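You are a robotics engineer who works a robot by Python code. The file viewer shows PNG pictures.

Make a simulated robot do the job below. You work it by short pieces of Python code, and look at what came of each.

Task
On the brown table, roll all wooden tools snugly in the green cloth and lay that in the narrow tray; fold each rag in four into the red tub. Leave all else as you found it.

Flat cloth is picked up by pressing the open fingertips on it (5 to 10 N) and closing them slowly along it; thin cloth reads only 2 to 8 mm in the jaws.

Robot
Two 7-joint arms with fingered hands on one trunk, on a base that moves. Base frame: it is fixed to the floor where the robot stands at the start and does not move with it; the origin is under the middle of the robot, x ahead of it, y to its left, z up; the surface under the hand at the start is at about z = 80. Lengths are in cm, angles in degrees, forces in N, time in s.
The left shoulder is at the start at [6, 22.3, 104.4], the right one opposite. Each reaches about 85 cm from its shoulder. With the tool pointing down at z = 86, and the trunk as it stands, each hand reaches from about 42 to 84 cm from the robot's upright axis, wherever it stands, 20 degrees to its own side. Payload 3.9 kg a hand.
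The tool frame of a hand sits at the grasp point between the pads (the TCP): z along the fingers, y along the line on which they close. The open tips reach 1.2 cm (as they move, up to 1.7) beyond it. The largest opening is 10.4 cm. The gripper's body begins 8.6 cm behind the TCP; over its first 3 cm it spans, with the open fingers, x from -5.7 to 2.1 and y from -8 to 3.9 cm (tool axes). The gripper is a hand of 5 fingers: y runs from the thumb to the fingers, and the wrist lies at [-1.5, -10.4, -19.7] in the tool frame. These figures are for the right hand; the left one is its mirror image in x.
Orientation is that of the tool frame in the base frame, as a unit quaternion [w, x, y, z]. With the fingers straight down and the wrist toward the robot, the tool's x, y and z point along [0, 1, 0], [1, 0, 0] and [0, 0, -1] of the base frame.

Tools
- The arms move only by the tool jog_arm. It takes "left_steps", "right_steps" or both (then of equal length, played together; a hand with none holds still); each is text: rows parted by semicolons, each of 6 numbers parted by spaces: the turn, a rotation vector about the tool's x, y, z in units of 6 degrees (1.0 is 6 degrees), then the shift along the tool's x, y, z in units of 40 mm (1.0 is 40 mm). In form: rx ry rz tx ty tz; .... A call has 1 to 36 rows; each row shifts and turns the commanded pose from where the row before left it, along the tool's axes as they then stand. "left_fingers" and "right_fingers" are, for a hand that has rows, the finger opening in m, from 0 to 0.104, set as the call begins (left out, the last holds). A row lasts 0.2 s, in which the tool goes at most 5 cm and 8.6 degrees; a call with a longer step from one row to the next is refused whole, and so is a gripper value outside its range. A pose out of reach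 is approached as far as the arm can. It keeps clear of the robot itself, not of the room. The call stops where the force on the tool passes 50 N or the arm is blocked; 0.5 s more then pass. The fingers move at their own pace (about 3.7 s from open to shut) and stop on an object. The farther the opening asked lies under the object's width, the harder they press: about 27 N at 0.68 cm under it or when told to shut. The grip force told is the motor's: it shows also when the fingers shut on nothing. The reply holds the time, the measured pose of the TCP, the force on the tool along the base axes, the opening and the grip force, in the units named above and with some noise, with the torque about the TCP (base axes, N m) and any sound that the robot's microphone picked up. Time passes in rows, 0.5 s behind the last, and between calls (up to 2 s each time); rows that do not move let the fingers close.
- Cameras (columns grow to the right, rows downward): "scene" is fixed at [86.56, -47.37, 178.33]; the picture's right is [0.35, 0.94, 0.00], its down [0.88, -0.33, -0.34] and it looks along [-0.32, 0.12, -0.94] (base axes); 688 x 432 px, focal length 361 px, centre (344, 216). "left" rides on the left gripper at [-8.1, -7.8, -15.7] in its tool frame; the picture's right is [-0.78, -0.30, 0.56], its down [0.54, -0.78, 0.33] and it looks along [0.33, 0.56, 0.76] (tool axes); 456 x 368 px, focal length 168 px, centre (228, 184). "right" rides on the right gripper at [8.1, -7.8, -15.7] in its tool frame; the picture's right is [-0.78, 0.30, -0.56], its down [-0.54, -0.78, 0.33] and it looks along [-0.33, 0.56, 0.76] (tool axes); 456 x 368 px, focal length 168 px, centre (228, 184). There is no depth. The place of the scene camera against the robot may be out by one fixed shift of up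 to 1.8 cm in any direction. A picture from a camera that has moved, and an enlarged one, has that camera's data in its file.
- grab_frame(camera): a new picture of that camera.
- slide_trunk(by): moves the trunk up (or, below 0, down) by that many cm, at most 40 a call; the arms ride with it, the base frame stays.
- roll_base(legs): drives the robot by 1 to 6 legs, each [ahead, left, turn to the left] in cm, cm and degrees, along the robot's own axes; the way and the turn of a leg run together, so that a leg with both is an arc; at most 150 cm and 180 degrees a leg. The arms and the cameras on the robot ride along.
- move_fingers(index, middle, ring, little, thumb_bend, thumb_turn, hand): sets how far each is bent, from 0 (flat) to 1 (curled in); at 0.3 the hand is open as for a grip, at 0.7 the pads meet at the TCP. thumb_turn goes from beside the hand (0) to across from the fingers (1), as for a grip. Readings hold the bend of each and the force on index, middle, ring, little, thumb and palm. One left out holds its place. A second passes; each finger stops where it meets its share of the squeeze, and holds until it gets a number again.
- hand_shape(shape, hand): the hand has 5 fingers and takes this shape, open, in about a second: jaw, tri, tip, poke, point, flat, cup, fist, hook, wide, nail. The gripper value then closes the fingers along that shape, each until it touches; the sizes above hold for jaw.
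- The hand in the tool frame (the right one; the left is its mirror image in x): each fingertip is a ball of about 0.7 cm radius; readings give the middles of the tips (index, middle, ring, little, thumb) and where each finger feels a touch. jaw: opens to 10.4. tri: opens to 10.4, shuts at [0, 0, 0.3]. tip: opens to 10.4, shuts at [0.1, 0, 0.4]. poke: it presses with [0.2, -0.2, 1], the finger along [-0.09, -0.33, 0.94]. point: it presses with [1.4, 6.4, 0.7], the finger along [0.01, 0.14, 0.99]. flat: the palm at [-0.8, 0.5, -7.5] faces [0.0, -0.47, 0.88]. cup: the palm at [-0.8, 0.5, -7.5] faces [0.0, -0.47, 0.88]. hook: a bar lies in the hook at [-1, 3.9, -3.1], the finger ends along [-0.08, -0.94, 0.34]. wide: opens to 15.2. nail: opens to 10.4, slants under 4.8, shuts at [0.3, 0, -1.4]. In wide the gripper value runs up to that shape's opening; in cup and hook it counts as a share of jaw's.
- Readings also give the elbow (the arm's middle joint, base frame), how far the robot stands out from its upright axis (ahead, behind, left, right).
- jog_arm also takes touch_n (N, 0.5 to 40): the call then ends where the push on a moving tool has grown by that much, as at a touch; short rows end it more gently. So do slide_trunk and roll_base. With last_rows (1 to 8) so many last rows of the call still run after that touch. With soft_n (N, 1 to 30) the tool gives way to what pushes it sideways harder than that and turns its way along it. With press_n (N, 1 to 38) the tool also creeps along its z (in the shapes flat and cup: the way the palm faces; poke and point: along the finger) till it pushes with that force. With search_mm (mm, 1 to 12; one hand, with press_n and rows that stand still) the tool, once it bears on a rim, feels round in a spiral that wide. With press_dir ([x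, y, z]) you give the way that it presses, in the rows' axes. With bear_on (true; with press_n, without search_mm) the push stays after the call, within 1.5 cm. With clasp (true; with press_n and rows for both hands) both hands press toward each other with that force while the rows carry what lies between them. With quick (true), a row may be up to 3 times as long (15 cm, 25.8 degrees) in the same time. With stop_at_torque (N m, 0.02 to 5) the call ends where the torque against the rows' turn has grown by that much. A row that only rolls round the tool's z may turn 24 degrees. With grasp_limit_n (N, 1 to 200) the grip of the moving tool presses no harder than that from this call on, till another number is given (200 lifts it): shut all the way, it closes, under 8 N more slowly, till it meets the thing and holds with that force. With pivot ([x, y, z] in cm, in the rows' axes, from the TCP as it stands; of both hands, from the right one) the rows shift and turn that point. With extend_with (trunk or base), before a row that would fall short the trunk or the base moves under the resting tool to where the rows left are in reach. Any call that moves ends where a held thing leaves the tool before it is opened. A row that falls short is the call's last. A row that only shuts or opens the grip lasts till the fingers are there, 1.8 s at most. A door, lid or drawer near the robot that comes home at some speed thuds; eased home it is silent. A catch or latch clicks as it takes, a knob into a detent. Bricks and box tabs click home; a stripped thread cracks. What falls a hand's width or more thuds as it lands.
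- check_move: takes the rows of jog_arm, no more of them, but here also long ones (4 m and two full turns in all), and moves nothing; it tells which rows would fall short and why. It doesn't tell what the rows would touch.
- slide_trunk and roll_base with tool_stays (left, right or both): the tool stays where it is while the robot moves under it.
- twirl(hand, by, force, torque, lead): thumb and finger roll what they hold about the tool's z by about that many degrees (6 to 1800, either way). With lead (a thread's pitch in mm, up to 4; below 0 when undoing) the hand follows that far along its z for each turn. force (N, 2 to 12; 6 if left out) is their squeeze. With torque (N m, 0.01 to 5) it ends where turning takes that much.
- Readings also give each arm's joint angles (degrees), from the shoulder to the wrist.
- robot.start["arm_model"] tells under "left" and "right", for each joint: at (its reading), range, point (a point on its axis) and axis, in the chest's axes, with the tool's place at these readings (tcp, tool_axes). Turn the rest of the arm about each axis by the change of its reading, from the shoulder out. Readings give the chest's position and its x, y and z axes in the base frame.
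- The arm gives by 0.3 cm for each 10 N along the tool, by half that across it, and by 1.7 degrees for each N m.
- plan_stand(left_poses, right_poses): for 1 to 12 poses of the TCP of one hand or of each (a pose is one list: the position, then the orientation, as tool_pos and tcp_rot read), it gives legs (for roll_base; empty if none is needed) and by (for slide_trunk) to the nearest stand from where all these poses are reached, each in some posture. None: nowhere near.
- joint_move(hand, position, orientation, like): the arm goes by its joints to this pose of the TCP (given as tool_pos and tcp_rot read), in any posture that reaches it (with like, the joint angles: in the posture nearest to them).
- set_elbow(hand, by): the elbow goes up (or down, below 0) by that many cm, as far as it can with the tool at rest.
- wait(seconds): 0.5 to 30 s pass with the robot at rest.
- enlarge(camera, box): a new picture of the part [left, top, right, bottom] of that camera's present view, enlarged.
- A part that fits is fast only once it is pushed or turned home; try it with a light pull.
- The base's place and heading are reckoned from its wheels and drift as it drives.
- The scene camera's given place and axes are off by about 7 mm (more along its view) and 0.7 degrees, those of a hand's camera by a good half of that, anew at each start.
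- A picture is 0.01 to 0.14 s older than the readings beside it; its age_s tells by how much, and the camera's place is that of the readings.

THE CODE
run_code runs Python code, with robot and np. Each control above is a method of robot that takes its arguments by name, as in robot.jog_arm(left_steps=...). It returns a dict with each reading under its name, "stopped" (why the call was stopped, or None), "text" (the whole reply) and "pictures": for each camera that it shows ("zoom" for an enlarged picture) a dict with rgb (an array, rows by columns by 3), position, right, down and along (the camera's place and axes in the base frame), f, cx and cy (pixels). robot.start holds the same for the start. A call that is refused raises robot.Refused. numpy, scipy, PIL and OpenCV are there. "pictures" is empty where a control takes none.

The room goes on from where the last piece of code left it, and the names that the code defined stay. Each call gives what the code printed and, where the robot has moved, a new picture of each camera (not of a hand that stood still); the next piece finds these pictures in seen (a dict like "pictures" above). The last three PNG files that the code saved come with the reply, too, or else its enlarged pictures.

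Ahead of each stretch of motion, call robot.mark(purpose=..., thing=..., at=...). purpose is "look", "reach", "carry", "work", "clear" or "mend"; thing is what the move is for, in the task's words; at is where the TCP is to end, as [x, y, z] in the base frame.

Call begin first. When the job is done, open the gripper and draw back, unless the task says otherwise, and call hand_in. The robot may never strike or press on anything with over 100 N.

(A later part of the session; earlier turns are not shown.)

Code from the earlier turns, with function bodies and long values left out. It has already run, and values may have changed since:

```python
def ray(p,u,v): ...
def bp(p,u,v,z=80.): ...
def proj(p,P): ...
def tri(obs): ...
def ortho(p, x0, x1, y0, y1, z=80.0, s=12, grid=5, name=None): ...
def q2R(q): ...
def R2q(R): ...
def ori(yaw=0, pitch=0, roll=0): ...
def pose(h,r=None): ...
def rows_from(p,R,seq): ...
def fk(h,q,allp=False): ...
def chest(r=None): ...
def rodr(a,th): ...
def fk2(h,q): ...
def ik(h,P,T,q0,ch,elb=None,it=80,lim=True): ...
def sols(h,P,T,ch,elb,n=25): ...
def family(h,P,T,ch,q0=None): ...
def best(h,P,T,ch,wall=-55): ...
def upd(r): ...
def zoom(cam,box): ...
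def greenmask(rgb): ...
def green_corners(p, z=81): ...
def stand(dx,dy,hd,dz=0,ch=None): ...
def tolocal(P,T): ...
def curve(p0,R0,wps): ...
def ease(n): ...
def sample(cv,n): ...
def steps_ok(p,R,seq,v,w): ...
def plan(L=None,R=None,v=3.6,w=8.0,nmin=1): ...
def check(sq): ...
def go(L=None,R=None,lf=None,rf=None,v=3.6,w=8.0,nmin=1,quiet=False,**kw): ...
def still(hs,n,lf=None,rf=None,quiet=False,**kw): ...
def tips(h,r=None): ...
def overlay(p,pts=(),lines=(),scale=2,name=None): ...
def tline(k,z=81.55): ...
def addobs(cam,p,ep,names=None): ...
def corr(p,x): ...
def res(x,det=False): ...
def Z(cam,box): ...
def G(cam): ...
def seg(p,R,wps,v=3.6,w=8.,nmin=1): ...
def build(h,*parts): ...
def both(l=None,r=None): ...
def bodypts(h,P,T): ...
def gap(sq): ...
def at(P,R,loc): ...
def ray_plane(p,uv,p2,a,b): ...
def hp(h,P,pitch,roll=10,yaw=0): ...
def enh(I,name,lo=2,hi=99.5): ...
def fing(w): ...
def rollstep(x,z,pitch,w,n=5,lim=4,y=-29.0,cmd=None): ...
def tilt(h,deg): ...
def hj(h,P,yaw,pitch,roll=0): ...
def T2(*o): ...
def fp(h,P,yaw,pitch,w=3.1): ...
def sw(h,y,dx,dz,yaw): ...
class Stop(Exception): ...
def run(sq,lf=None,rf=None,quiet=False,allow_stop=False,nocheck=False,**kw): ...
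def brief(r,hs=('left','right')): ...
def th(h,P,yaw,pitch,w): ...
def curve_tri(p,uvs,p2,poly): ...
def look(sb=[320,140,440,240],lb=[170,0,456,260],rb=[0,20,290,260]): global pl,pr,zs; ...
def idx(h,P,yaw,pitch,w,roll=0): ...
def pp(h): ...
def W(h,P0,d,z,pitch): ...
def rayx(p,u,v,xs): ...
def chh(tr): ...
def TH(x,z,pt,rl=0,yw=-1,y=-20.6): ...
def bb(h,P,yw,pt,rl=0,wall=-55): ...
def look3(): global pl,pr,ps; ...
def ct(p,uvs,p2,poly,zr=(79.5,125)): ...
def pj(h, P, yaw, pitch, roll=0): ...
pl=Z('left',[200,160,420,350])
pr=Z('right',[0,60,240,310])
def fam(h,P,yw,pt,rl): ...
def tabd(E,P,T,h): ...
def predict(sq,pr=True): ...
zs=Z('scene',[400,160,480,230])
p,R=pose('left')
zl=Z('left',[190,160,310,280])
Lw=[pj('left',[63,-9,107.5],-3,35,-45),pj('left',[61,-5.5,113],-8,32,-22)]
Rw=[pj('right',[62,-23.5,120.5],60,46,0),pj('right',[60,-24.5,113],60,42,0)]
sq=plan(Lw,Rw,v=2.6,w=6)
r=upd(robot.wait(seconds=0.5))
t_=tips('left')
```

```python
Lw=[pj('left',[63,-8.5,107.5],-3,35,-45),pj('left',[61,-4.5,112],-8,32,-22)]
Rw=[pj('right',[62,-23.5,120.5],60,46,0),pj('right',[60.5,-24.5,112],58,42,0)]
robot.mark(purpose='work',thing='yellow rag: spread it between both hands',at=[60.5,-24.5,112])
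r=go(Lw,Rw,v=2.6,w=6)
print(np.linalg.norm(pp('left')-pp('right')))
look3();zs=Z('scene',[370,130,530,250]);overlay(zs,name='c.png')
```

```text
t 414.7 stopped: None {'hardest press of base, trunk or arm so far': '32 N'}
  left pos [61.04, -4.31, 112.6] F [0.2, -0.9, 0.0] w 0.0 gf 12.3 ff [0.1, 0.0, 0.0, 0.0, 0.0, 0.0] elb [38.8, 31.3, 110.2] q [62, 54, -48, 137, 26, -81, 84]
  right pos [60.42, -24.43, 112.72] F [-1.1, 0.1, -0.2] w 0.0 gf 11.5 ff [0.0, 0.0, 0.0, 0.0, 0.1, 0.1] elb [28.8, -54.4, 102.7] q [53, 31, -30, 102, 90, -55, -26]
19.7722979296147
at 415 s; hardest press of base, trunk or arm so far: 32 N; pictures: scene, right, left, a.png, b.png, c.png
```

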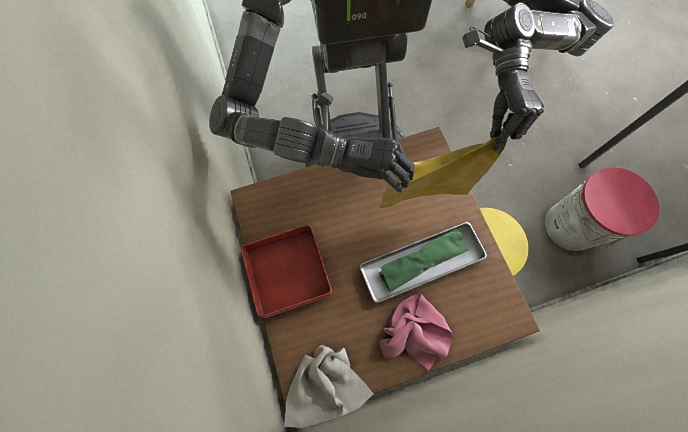

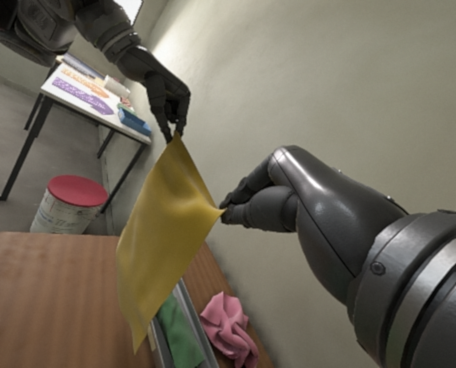

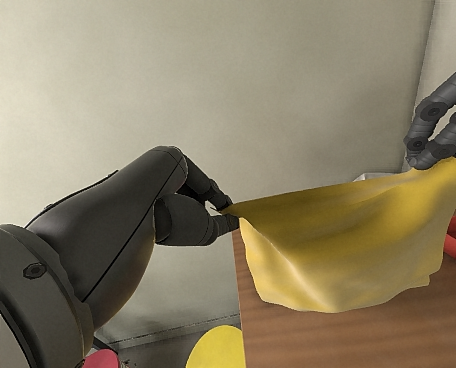

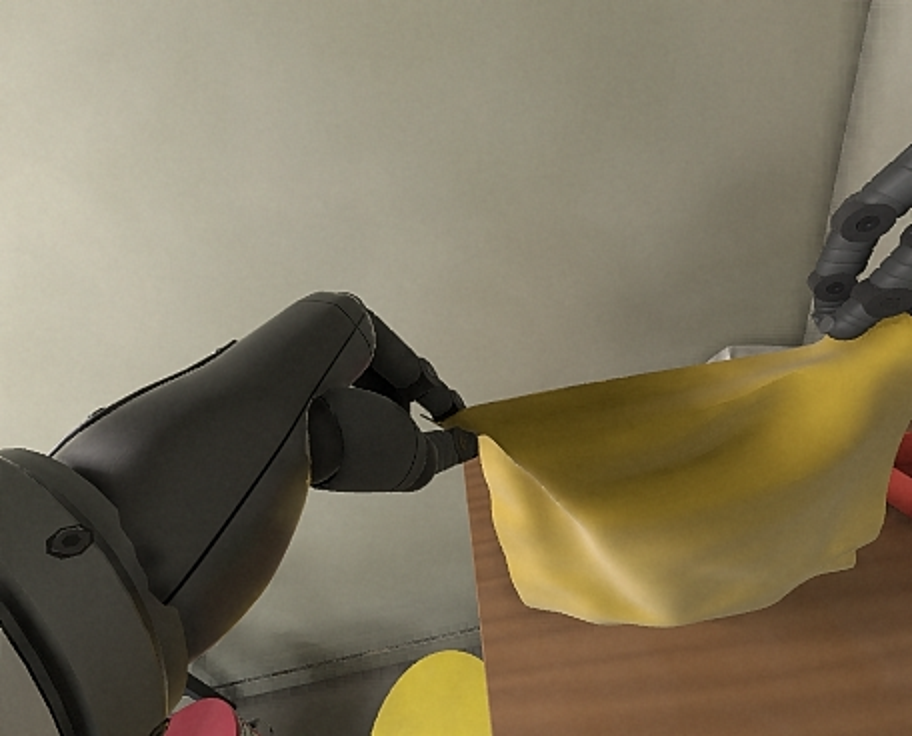

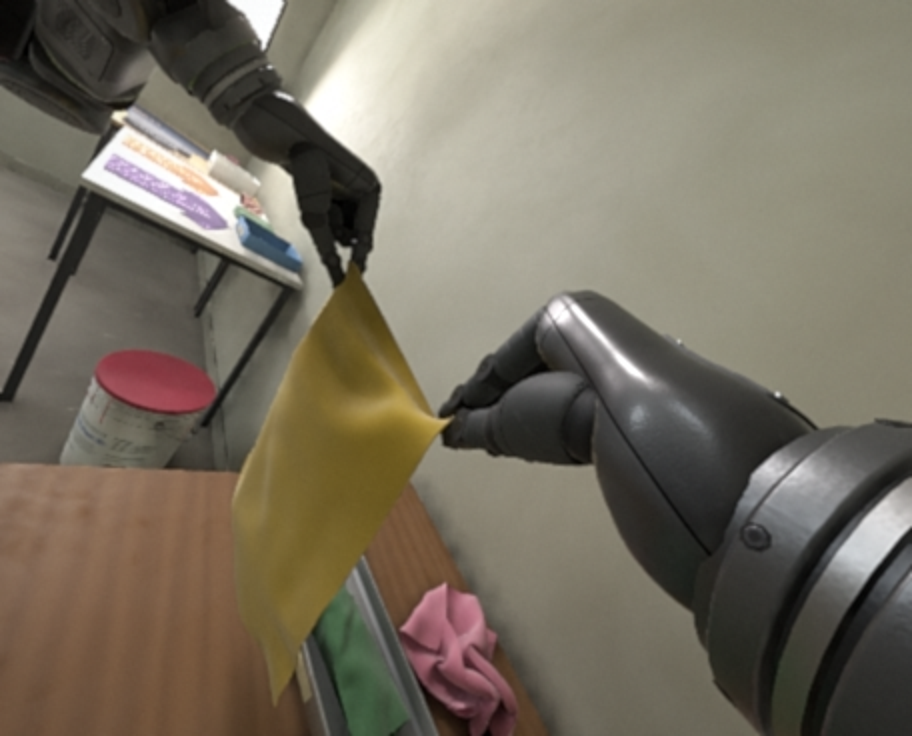

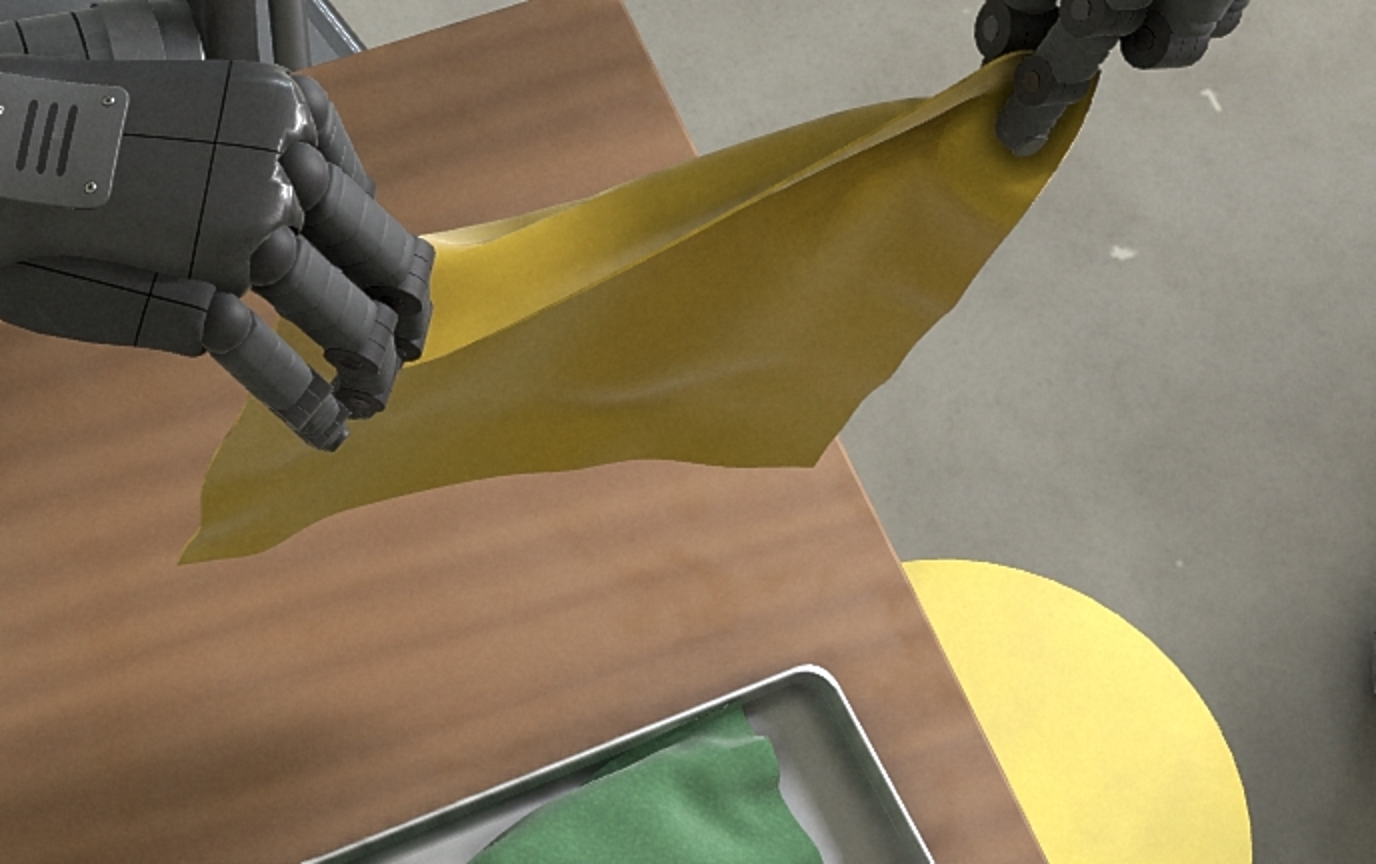

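```python
print('BL',T2((pl,526,605),(zs,815,467)))
print('BR',T2((pl,857,567),(zs,178,564),(pr,276,704)))
print(ct(zs,[(330,515),(480,478),(640,460),(730,466)],pl,[(526,605),(570,617),(620,624),(670,626),(740,616),(780,600),(815,577),(857,567)]))
print(pp('left'),pp('right'))
zl=Z('left',[380,120,456,200]);overlay(zl,name='a.png')
zr=Z('right',[170,160,270,260]);overlay(zr,name='b.png')
z2=Z('scene',[370,150,430,210]);overlay(z2,name='c.png')
```

```text
BL ([63.05, -4.26, 90.64], [0.03, 0.03])
BR ([59.25, -27.92, 92.87], [0.21, 0.08, 0.19])
[([58.8, -21.6, 91.1], 0), ([59.2, -15.8, 90.4], 0), ([60.6, -10.0, 90.5], 0), ([61.8, -7.0, 90.3], 0)]
[ 60.98416924  -4.57597098 111.93206111] [ 60.47199378 -24.34149501 112.00623287]
at 415 s; hardest press of base, trunk or arm so far: 32 N; pictures: a.png, b.png, c.png
```

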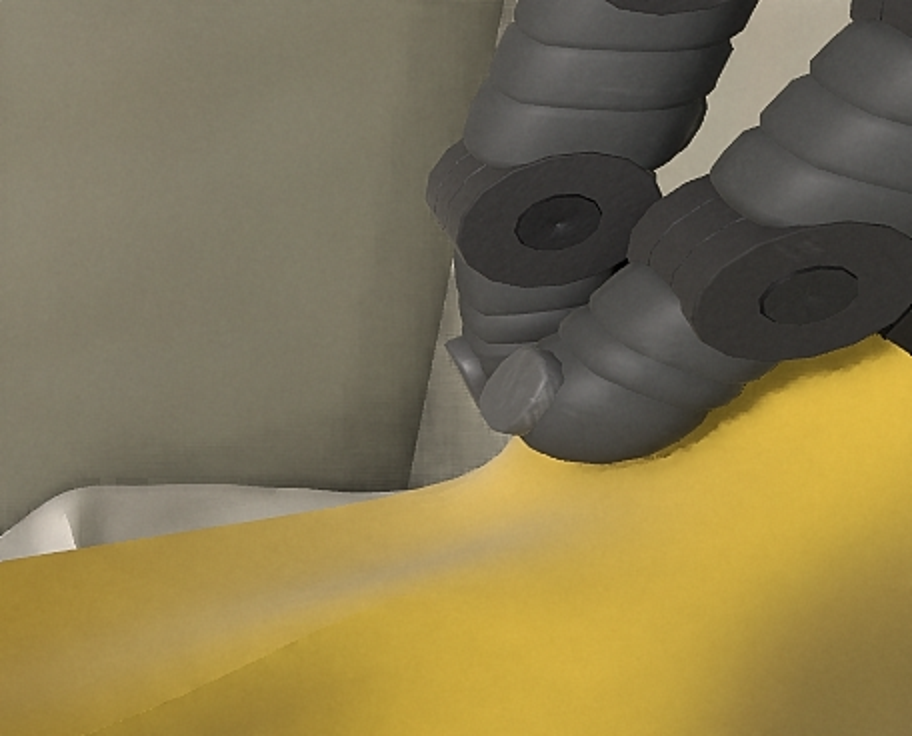

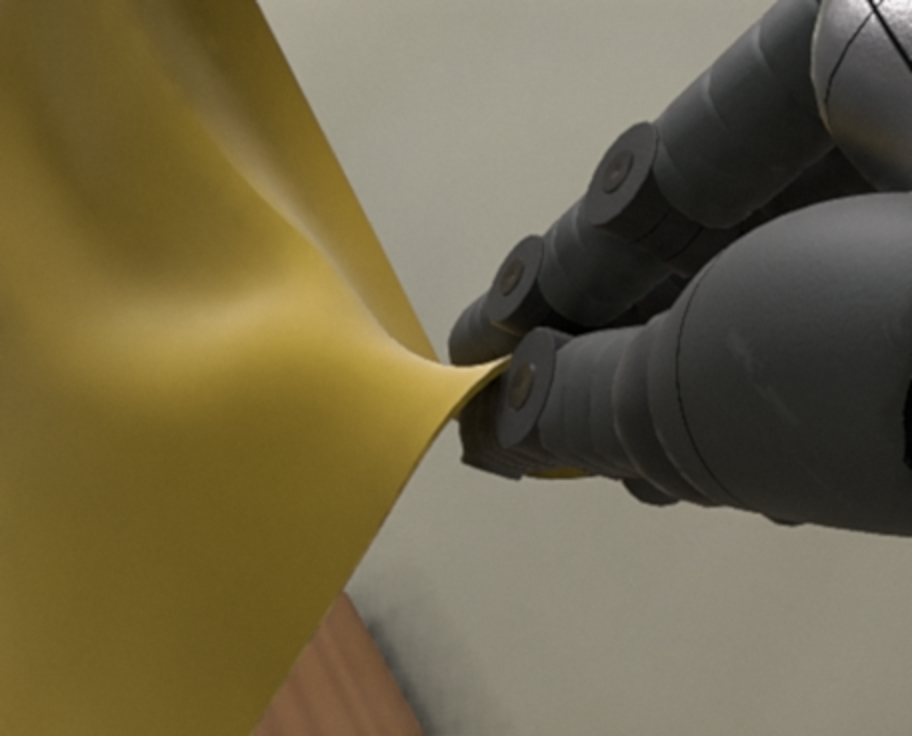

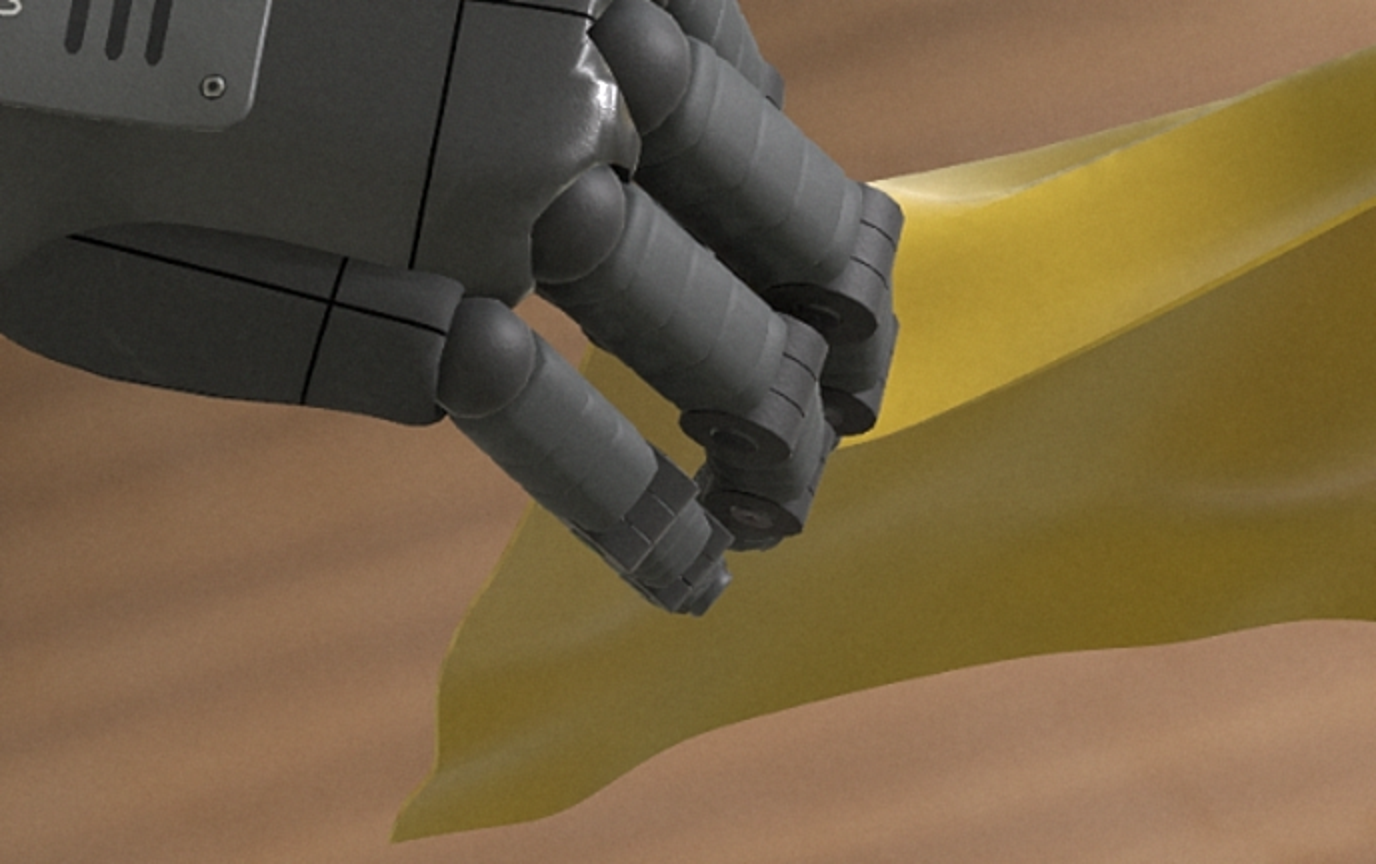

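```python
Lw=[pj('left',[64,-4.6,103],-8,26,-20),pj('left',[60.5,-4.6,100],-8,22,-19),pj('left',[55.5,-4.6,96.5],-8,14,-18),pj('left',[51,-4.6,92.8],-8,6,-17)]
Rw=[pj('right',[64.5,-24.6,101.5],58,42,0),pj('right',[61,-24.6,98.5],58,42,0),pj('right',[56,-24.6,95.3],58,42,0),pj('right',[51.5,-24.6,92],58,42,0)]
sq=plan(Lw,Rw,v=1.6,w=6)
predict(sq);print(gap(sq),check(sq))
ch=chest()
print(bb('left',[61,-4.6,83],-8,0,-15),bb('right',[61,-24.6,83.5],58,42,0),bb('right',[57,-16,81.6],90,0,0),bb('right',[57,-16,81.6],-90,0,0),bb('left',[57,-16,81.6],-90,0,0))
```

```text
left n 24 err 0.0 margin 5.0 elb ymin 31.3 table 30.9 end [ 45.  58. -60. 139.  28. -75.  83.] [ 35.  34. 106.]
right n 24 err 0.0 margin 33.0 elb ymin -54.4 table 18.5 end [ 17.  36. -27. 111.  94. -42. -52.] [ 14. -54.  94.]
(np.float64(17.1), 0) every row is in reach
(15, [15, 12, -9, 109, 17, -80, 22], [27, 14, 88], 34) (45, [30, 26, -37, 77, 112, -43, -81], [22, -50, 94], 48) (90, [75, 16, -96, 71, 110, -50, -58], [38, -47, 110], 38) (90, [75, -14, -102, 54, 63, -107, 151], [40, -30, 110], 8) (75, [61, 32, -77, 88, 84, -53, -33], [44, 21, 105], 55)
at 415 s; hardest press of base, trunk or arm so far: 32 N; pictures: scene
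```

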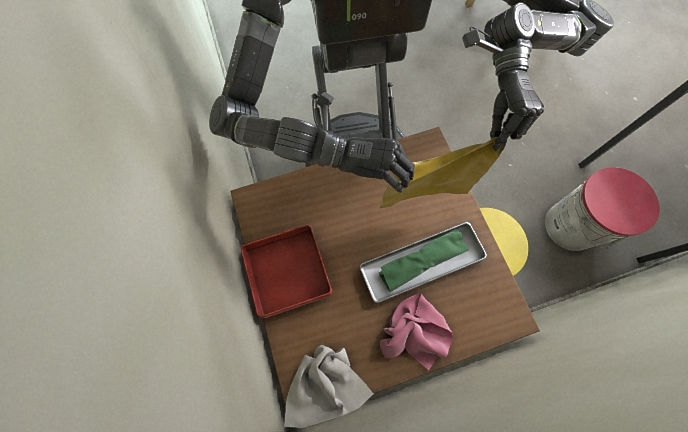

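```python
robot.mark(purpose='work',thing='yellow rag: first fold, lay the lower half down',at=[51.5,-24.6,92.7])
r=upd(robot.set_elbow(hand='right',by=-3));brief(r,['right'])
sq=plan(Lw,Rw,v=1.6,w=6)
r=run(sq)
look3();zs=Z('scene',[340,130,480,240]);overlay(zs,name='c.png')
```

```text
t 416.4 stopped: None {'hardest press of base, trunk or arm so far': '32 N'}
  right pos [60.42, -24.43, 112.72] F [-0.8, 0.2, -0.5] w 0.0 gf 12.0 ff [0.0, 0.0, 0.0, 0.1, 0.1, 0.0] elb [29.7, -50.1, 99.6] q [48, 22, -19, 102, 83, -66, -26]
t 422.4 stopped: None {'hardest press of base, trunk or arm so far': '32 N'}
  left pos [51.44, -4.35, 93.39] F [-0.1, -0.4, 0.4] w 0.0 gf 11.8 ff [0.1, 0.1, 0.1, 0.0, 0.0, 0.0] elb [34.3, 33.5, 106.5] q [45, 59, -59, 139, 28, -75, 83]
  right pos [51.48, -24.67, 92.73] F [-0.7, 0.5, -1.0] w 0.0 gf 12.1 ff [0.1, 0.0, 0.0, 0.0, 0.1, 0.0] elb [13.7, -49.6, 90.5] q [13, 26, -16, 111, 86, -54, -51]
at 422 s; hardest press of base, trunk or arm so far: 32 N; pictures: scene, right, left, a.png, b.png, c.png
```

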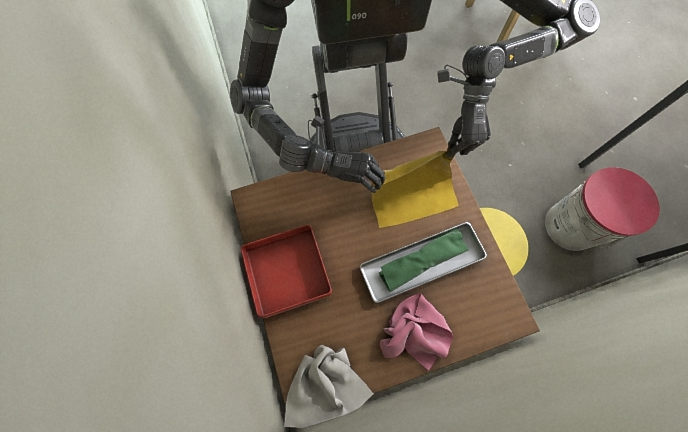

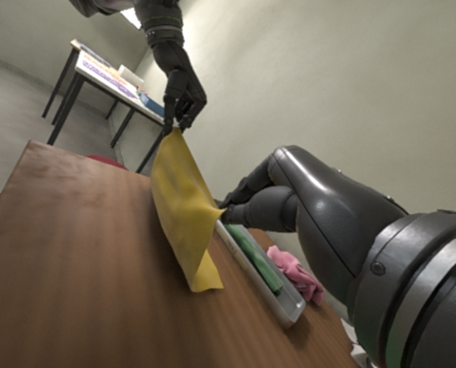

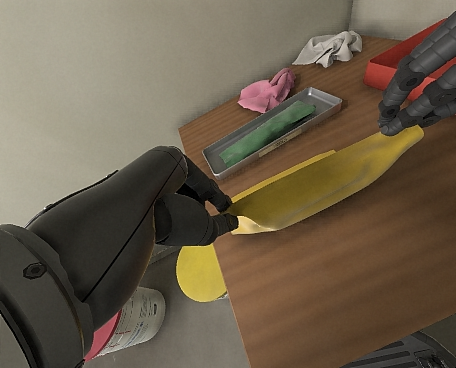

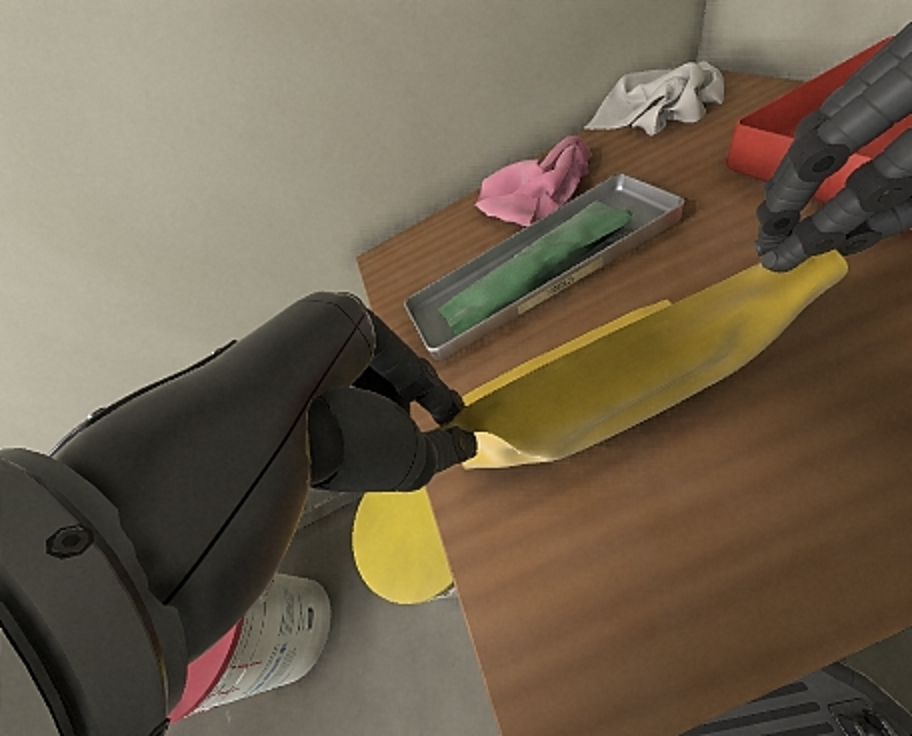

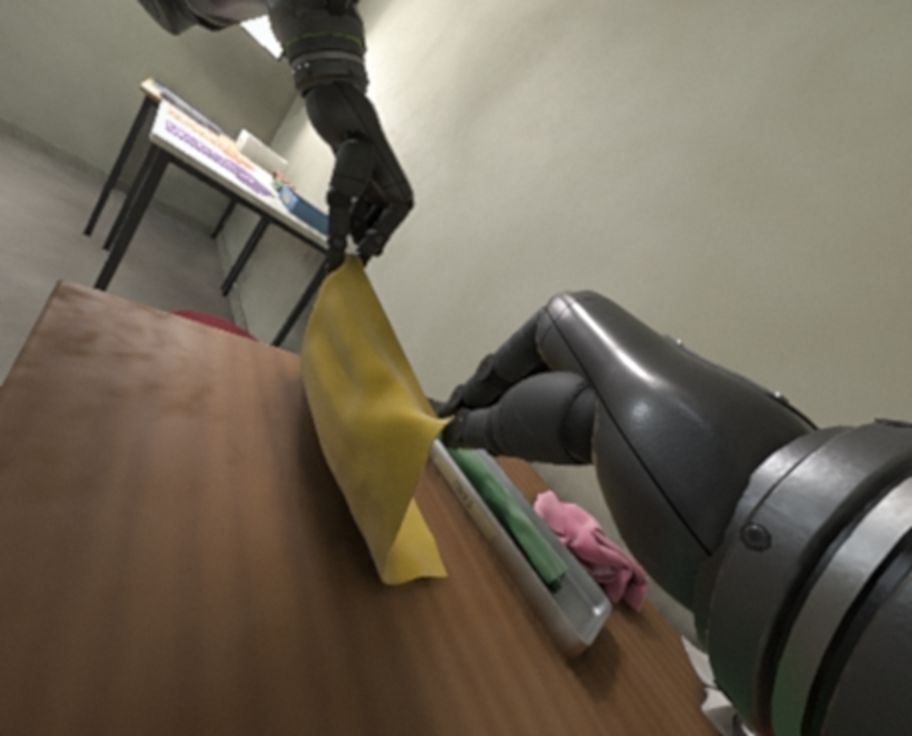

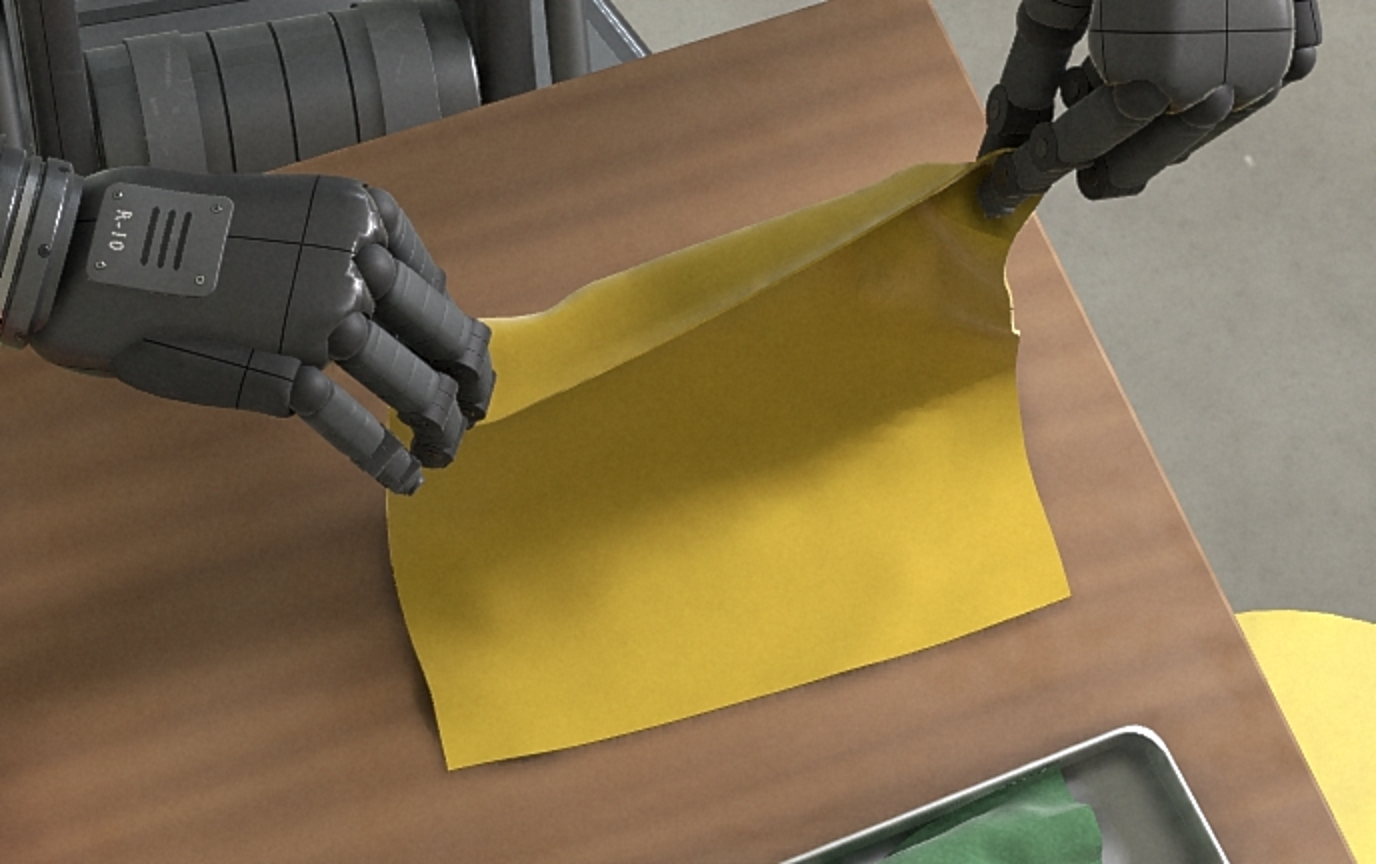

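```python
print('BL',bp(zs,1070/2,596/2,80.3).round(1),'BR',bp(zs,448/2,770/2,80.3).round(1),T2((zs,448,770),(pr,446,576),(pl,668,300)))
for uv in [(1030,470),(1017,335),(390,560),(750,700)]:print(bp(zs,uv[0]/2,uv[1]/2,80.3).round(1))
print(pp('left'),pp('right'))
zl=Z('left',[195,180,275,250]);overlay(zl,name='a.png')
zr=Z('right',[140,110,260,310]);overlay(zr,name='b.png')
```

```text
BL [62.5 -3.2 80.3] BR [ 60.8 -27.1  80.3] ([60.77, -27.27, 80.18], [0.15, 0.13, 0.03])
[57.4 -2.3 80.3]
[52.2 -0.3 80.3]
[ 52.5 -26.1  80.3]
[ 62.1 -15.9  80.3]
[51.0826001  -4.48450652 92.77830293] [ 51.53388561 -24.58037179  92.0165134 ]
at 422 s; hardest press of base, trunk or arm so far: 32 N; pictures: a.png, b.png
```

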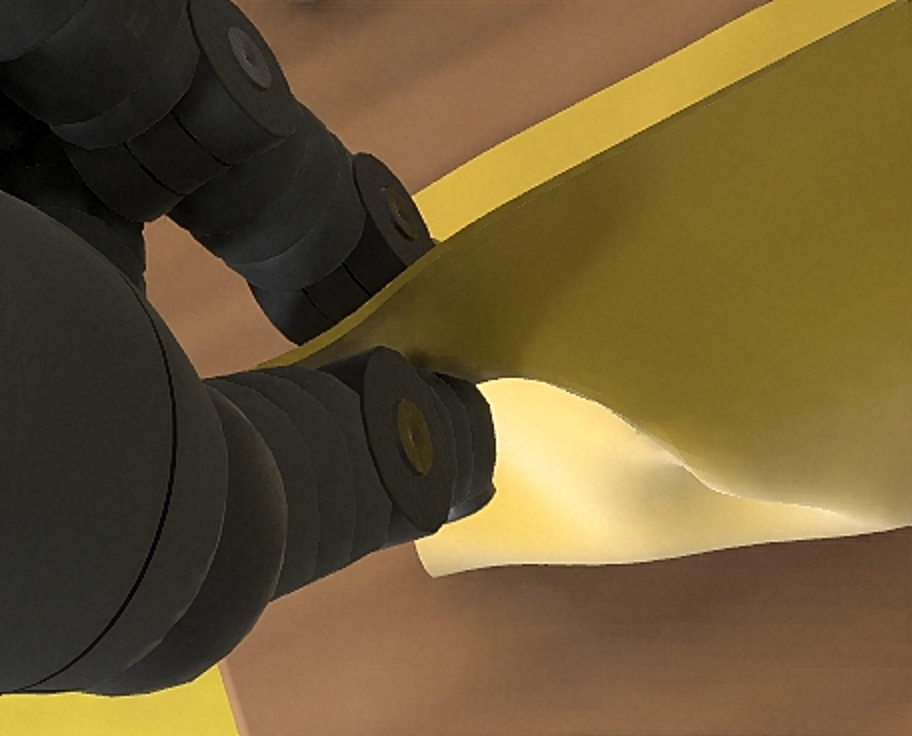

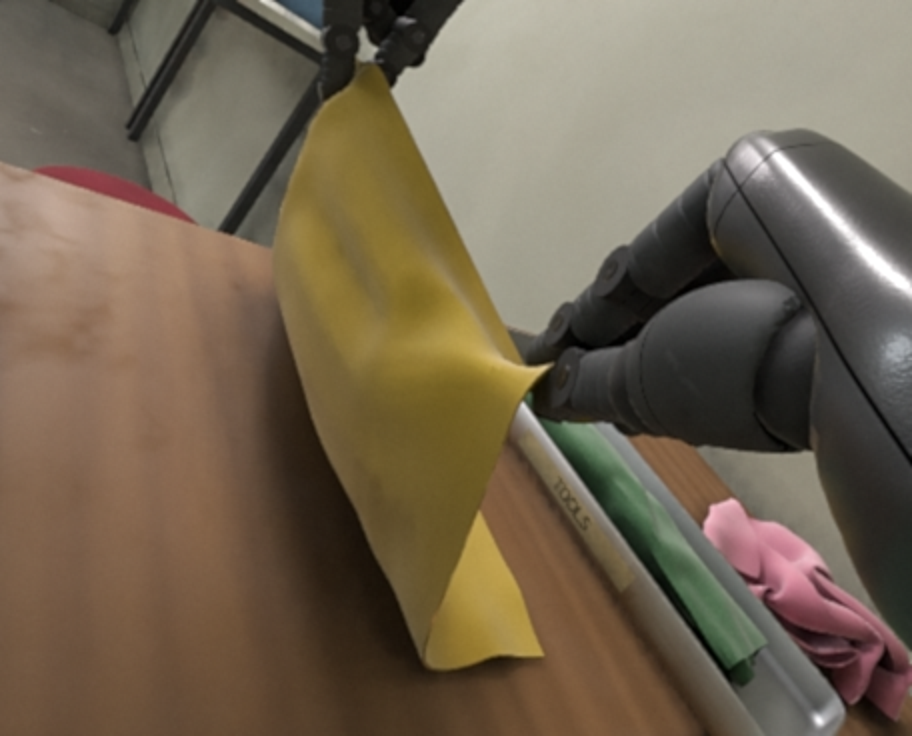

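```python
Lw=[pj('left',[53.5,-4.7,90.3],-8,4,-16),pj('left',[58,-4.8,86.3],-8,-2,-14),pj('left',[61.2,-4.9,82.3],-6,-6,-12)]
Rw=[pj('right',[53,-24.8,89.8],60,42,0),pj('right',[56.8,-24.9,86.2],62,42,0),pj('right',[59.6,-25.0,83.0],64,42,0)]
sq=plan(Lw,Rw,v=1.3,w=6);predict(sq)
robot.mark(purpose='work',thing='yellow rag: first fold, corners onto corners',at=[59.6,-25,83.6])
r=run(sq)
print(tips('left').round(1),tips('right').round(1))
look3();zs=Z('scene',[360,150,480,240]);overlay(zs,name='c.png')
```

```text
left n 14 err 0.0 margin 6.0 elb ymin 27.8 table 23.5 end [ 49.  45. -65. 104.  39. -65.  65.] [ 39.  28. 103.]
right n 14 err 0.0 margin 34.0 elb ymin -49.2 table 11.3 end [ 26.  16. -19.  75.  97. -63. -80.] [ 21. -45.  91.]
t 426.2 stopped: None {'hardest press of base, trunk or arm so far': '32 N'}
  left pos [61.68, -4.89, 82.88] F [0.1, -0.2, 0.4] w 0.0 gf 11.8 ff [0.0, 0.0, 0.1, 0.1, 0.0, 0.0] elb [38.4, 27.8, 103.7] q [49, 46, -65, 105, 40, -64, 65]
  right pos [59.61, -25.12, 83.71] F [-1.0, 0.0, -0.4] w 0.0 gf 11.6 ff [0.0, 0.1, 0.1, 0.0, 0.0, 0.0] elb [21.4, -45.6, 91.1] q [26, 16, -19, 75, 97, -63, -80]
[[62.1 -5.5 82.4]
 [62.2 -2.9 88.4]
 [62.4 -1.1 88.8]
 [62.4  0.2 89.1]
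 [61.1 -4.8 82.5]] [[ 59.4 -24.3  83.6]
 [ 60.9 -25.2  83.5]
 [ 62.  -26.4  83.7]
 [ 63.2 -27.6  84.9]
 [ 59.7 -25.3  83. ]]
at 426 s; hardest press of base, trunk or arm so far: 32 N; pictures: scene, right, left, a.png, b.png, c.png
```

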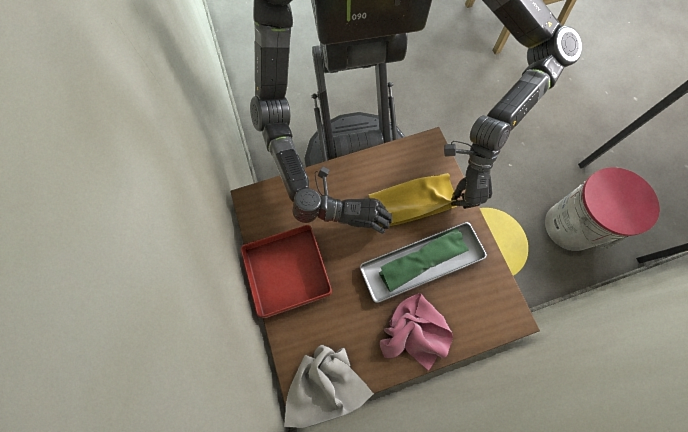

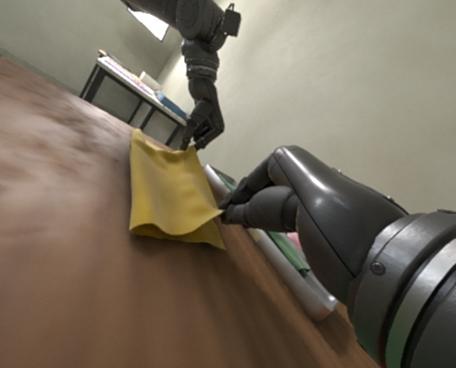

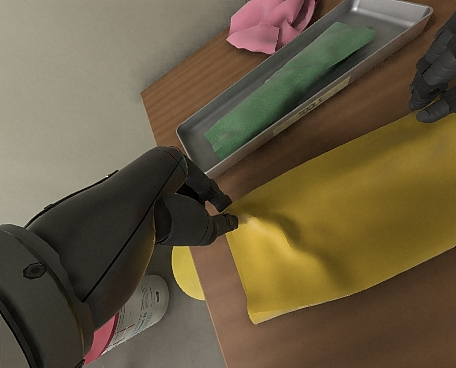

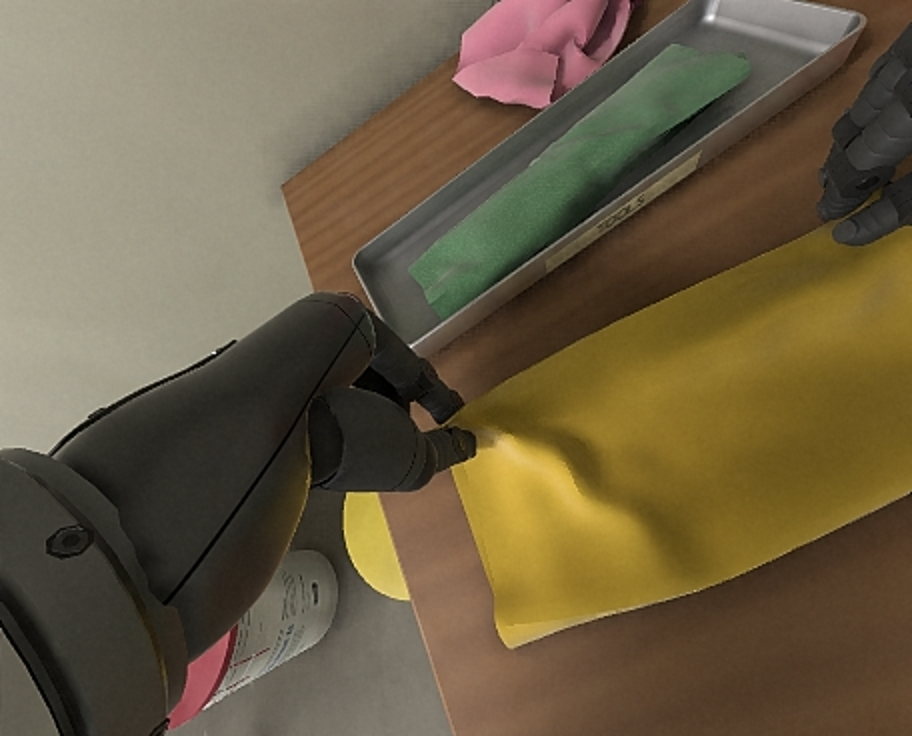

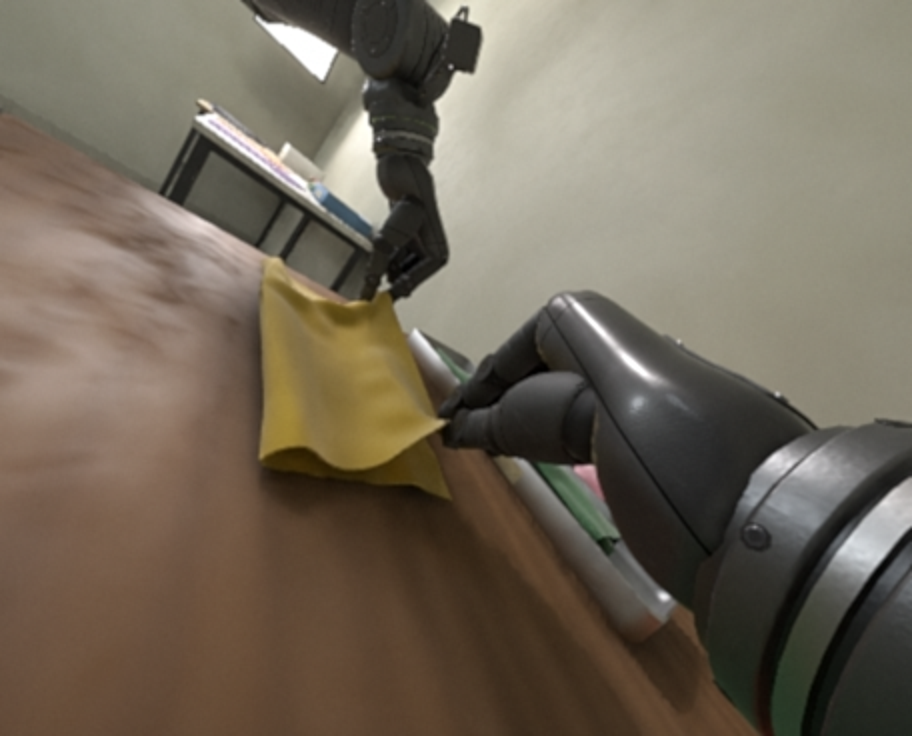

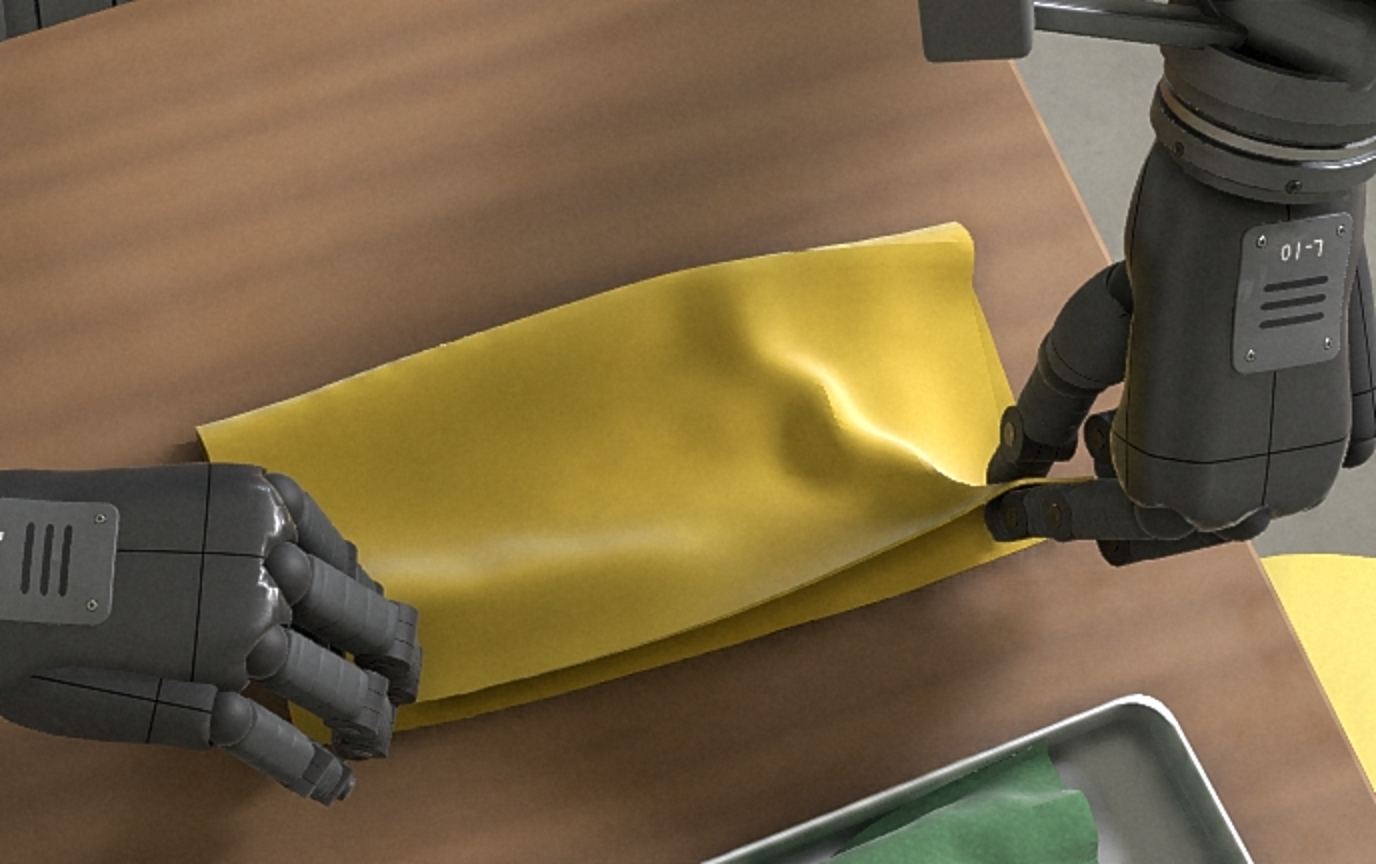

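```python
robot.mark(purpose='clear',thing='yellow rag, folded once',at=[58,-27,92])
pL,RL=pose('left');pR,RR=pose('right')
l=build('left',([(pL+np.array([.4,0,0]),RL)],dict(nmin=4)),([(pL+np.array([2.2,.8,.4]),RL),(pL+np.array([3,3,6]),RL),(np.array([62,4,97]),ori(-8,10,-12))],dict(v=2.2,w=6)))
r_=build('right',([(pR+np.array([.4,0,0]),RR)],dict(nmin=4)),([(pR+np.array([1.5,-3.5,.3]),RR),(pR+np.array([1,-5,4]),ori(66,34,0)),(np.array([59,-27,93]),ori(72,20,0))],dict(v=2.2,w=6)))
sq=both(l,r_);predict(sq)
r=run(sq,lf=2.6,rf=2.6)
look3();zs=Z('scene',[360,150,480,240]);overlay(zs,name='c.png')
```

```text
left n 16 err 0.0 margin 20.0 elb ymin 27.7 table 23.5 end [ 53.  67. -55. 124.  42. -62.  66.] [ 33.  37. 111.]
right n 16 err 0.0 margin 39.0 elb ymin -50.7 table 11.3 end [ 44.  24. -30.  86.  85. -76. -51.] [ 28. -51.  98.]
t 430.6 stopped: None {'hardest press of base, trunk or arm so far': '32 N'}
  left pos [61.92, 3.98, 97.03] F [0.2, -0.1, -0.2] w 2.51 gf 0.0 ff [0.0, 0.0, 0.0, 0.0, 0.0, 0.0] elb [33.0, 36.4, 111.3] q [52, 67, -55, 124, 43, -62, 66]
  right pos [58.9, -27.01, 92.97] F [-0.6, 0.1, -0.6] w 2.78 gf 0.1 ff [0.0, 0.0, 0.1, 0.0, 0.0, 0.0] elb [27.5, -50.6, 97.7] q [43, 24, -30, 87, 84, -76, -51]
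at 431 s; hardest press of base, trunk or arm so far: 32 N; pictures: scene, right, left, a.png, b.png, c.png
```

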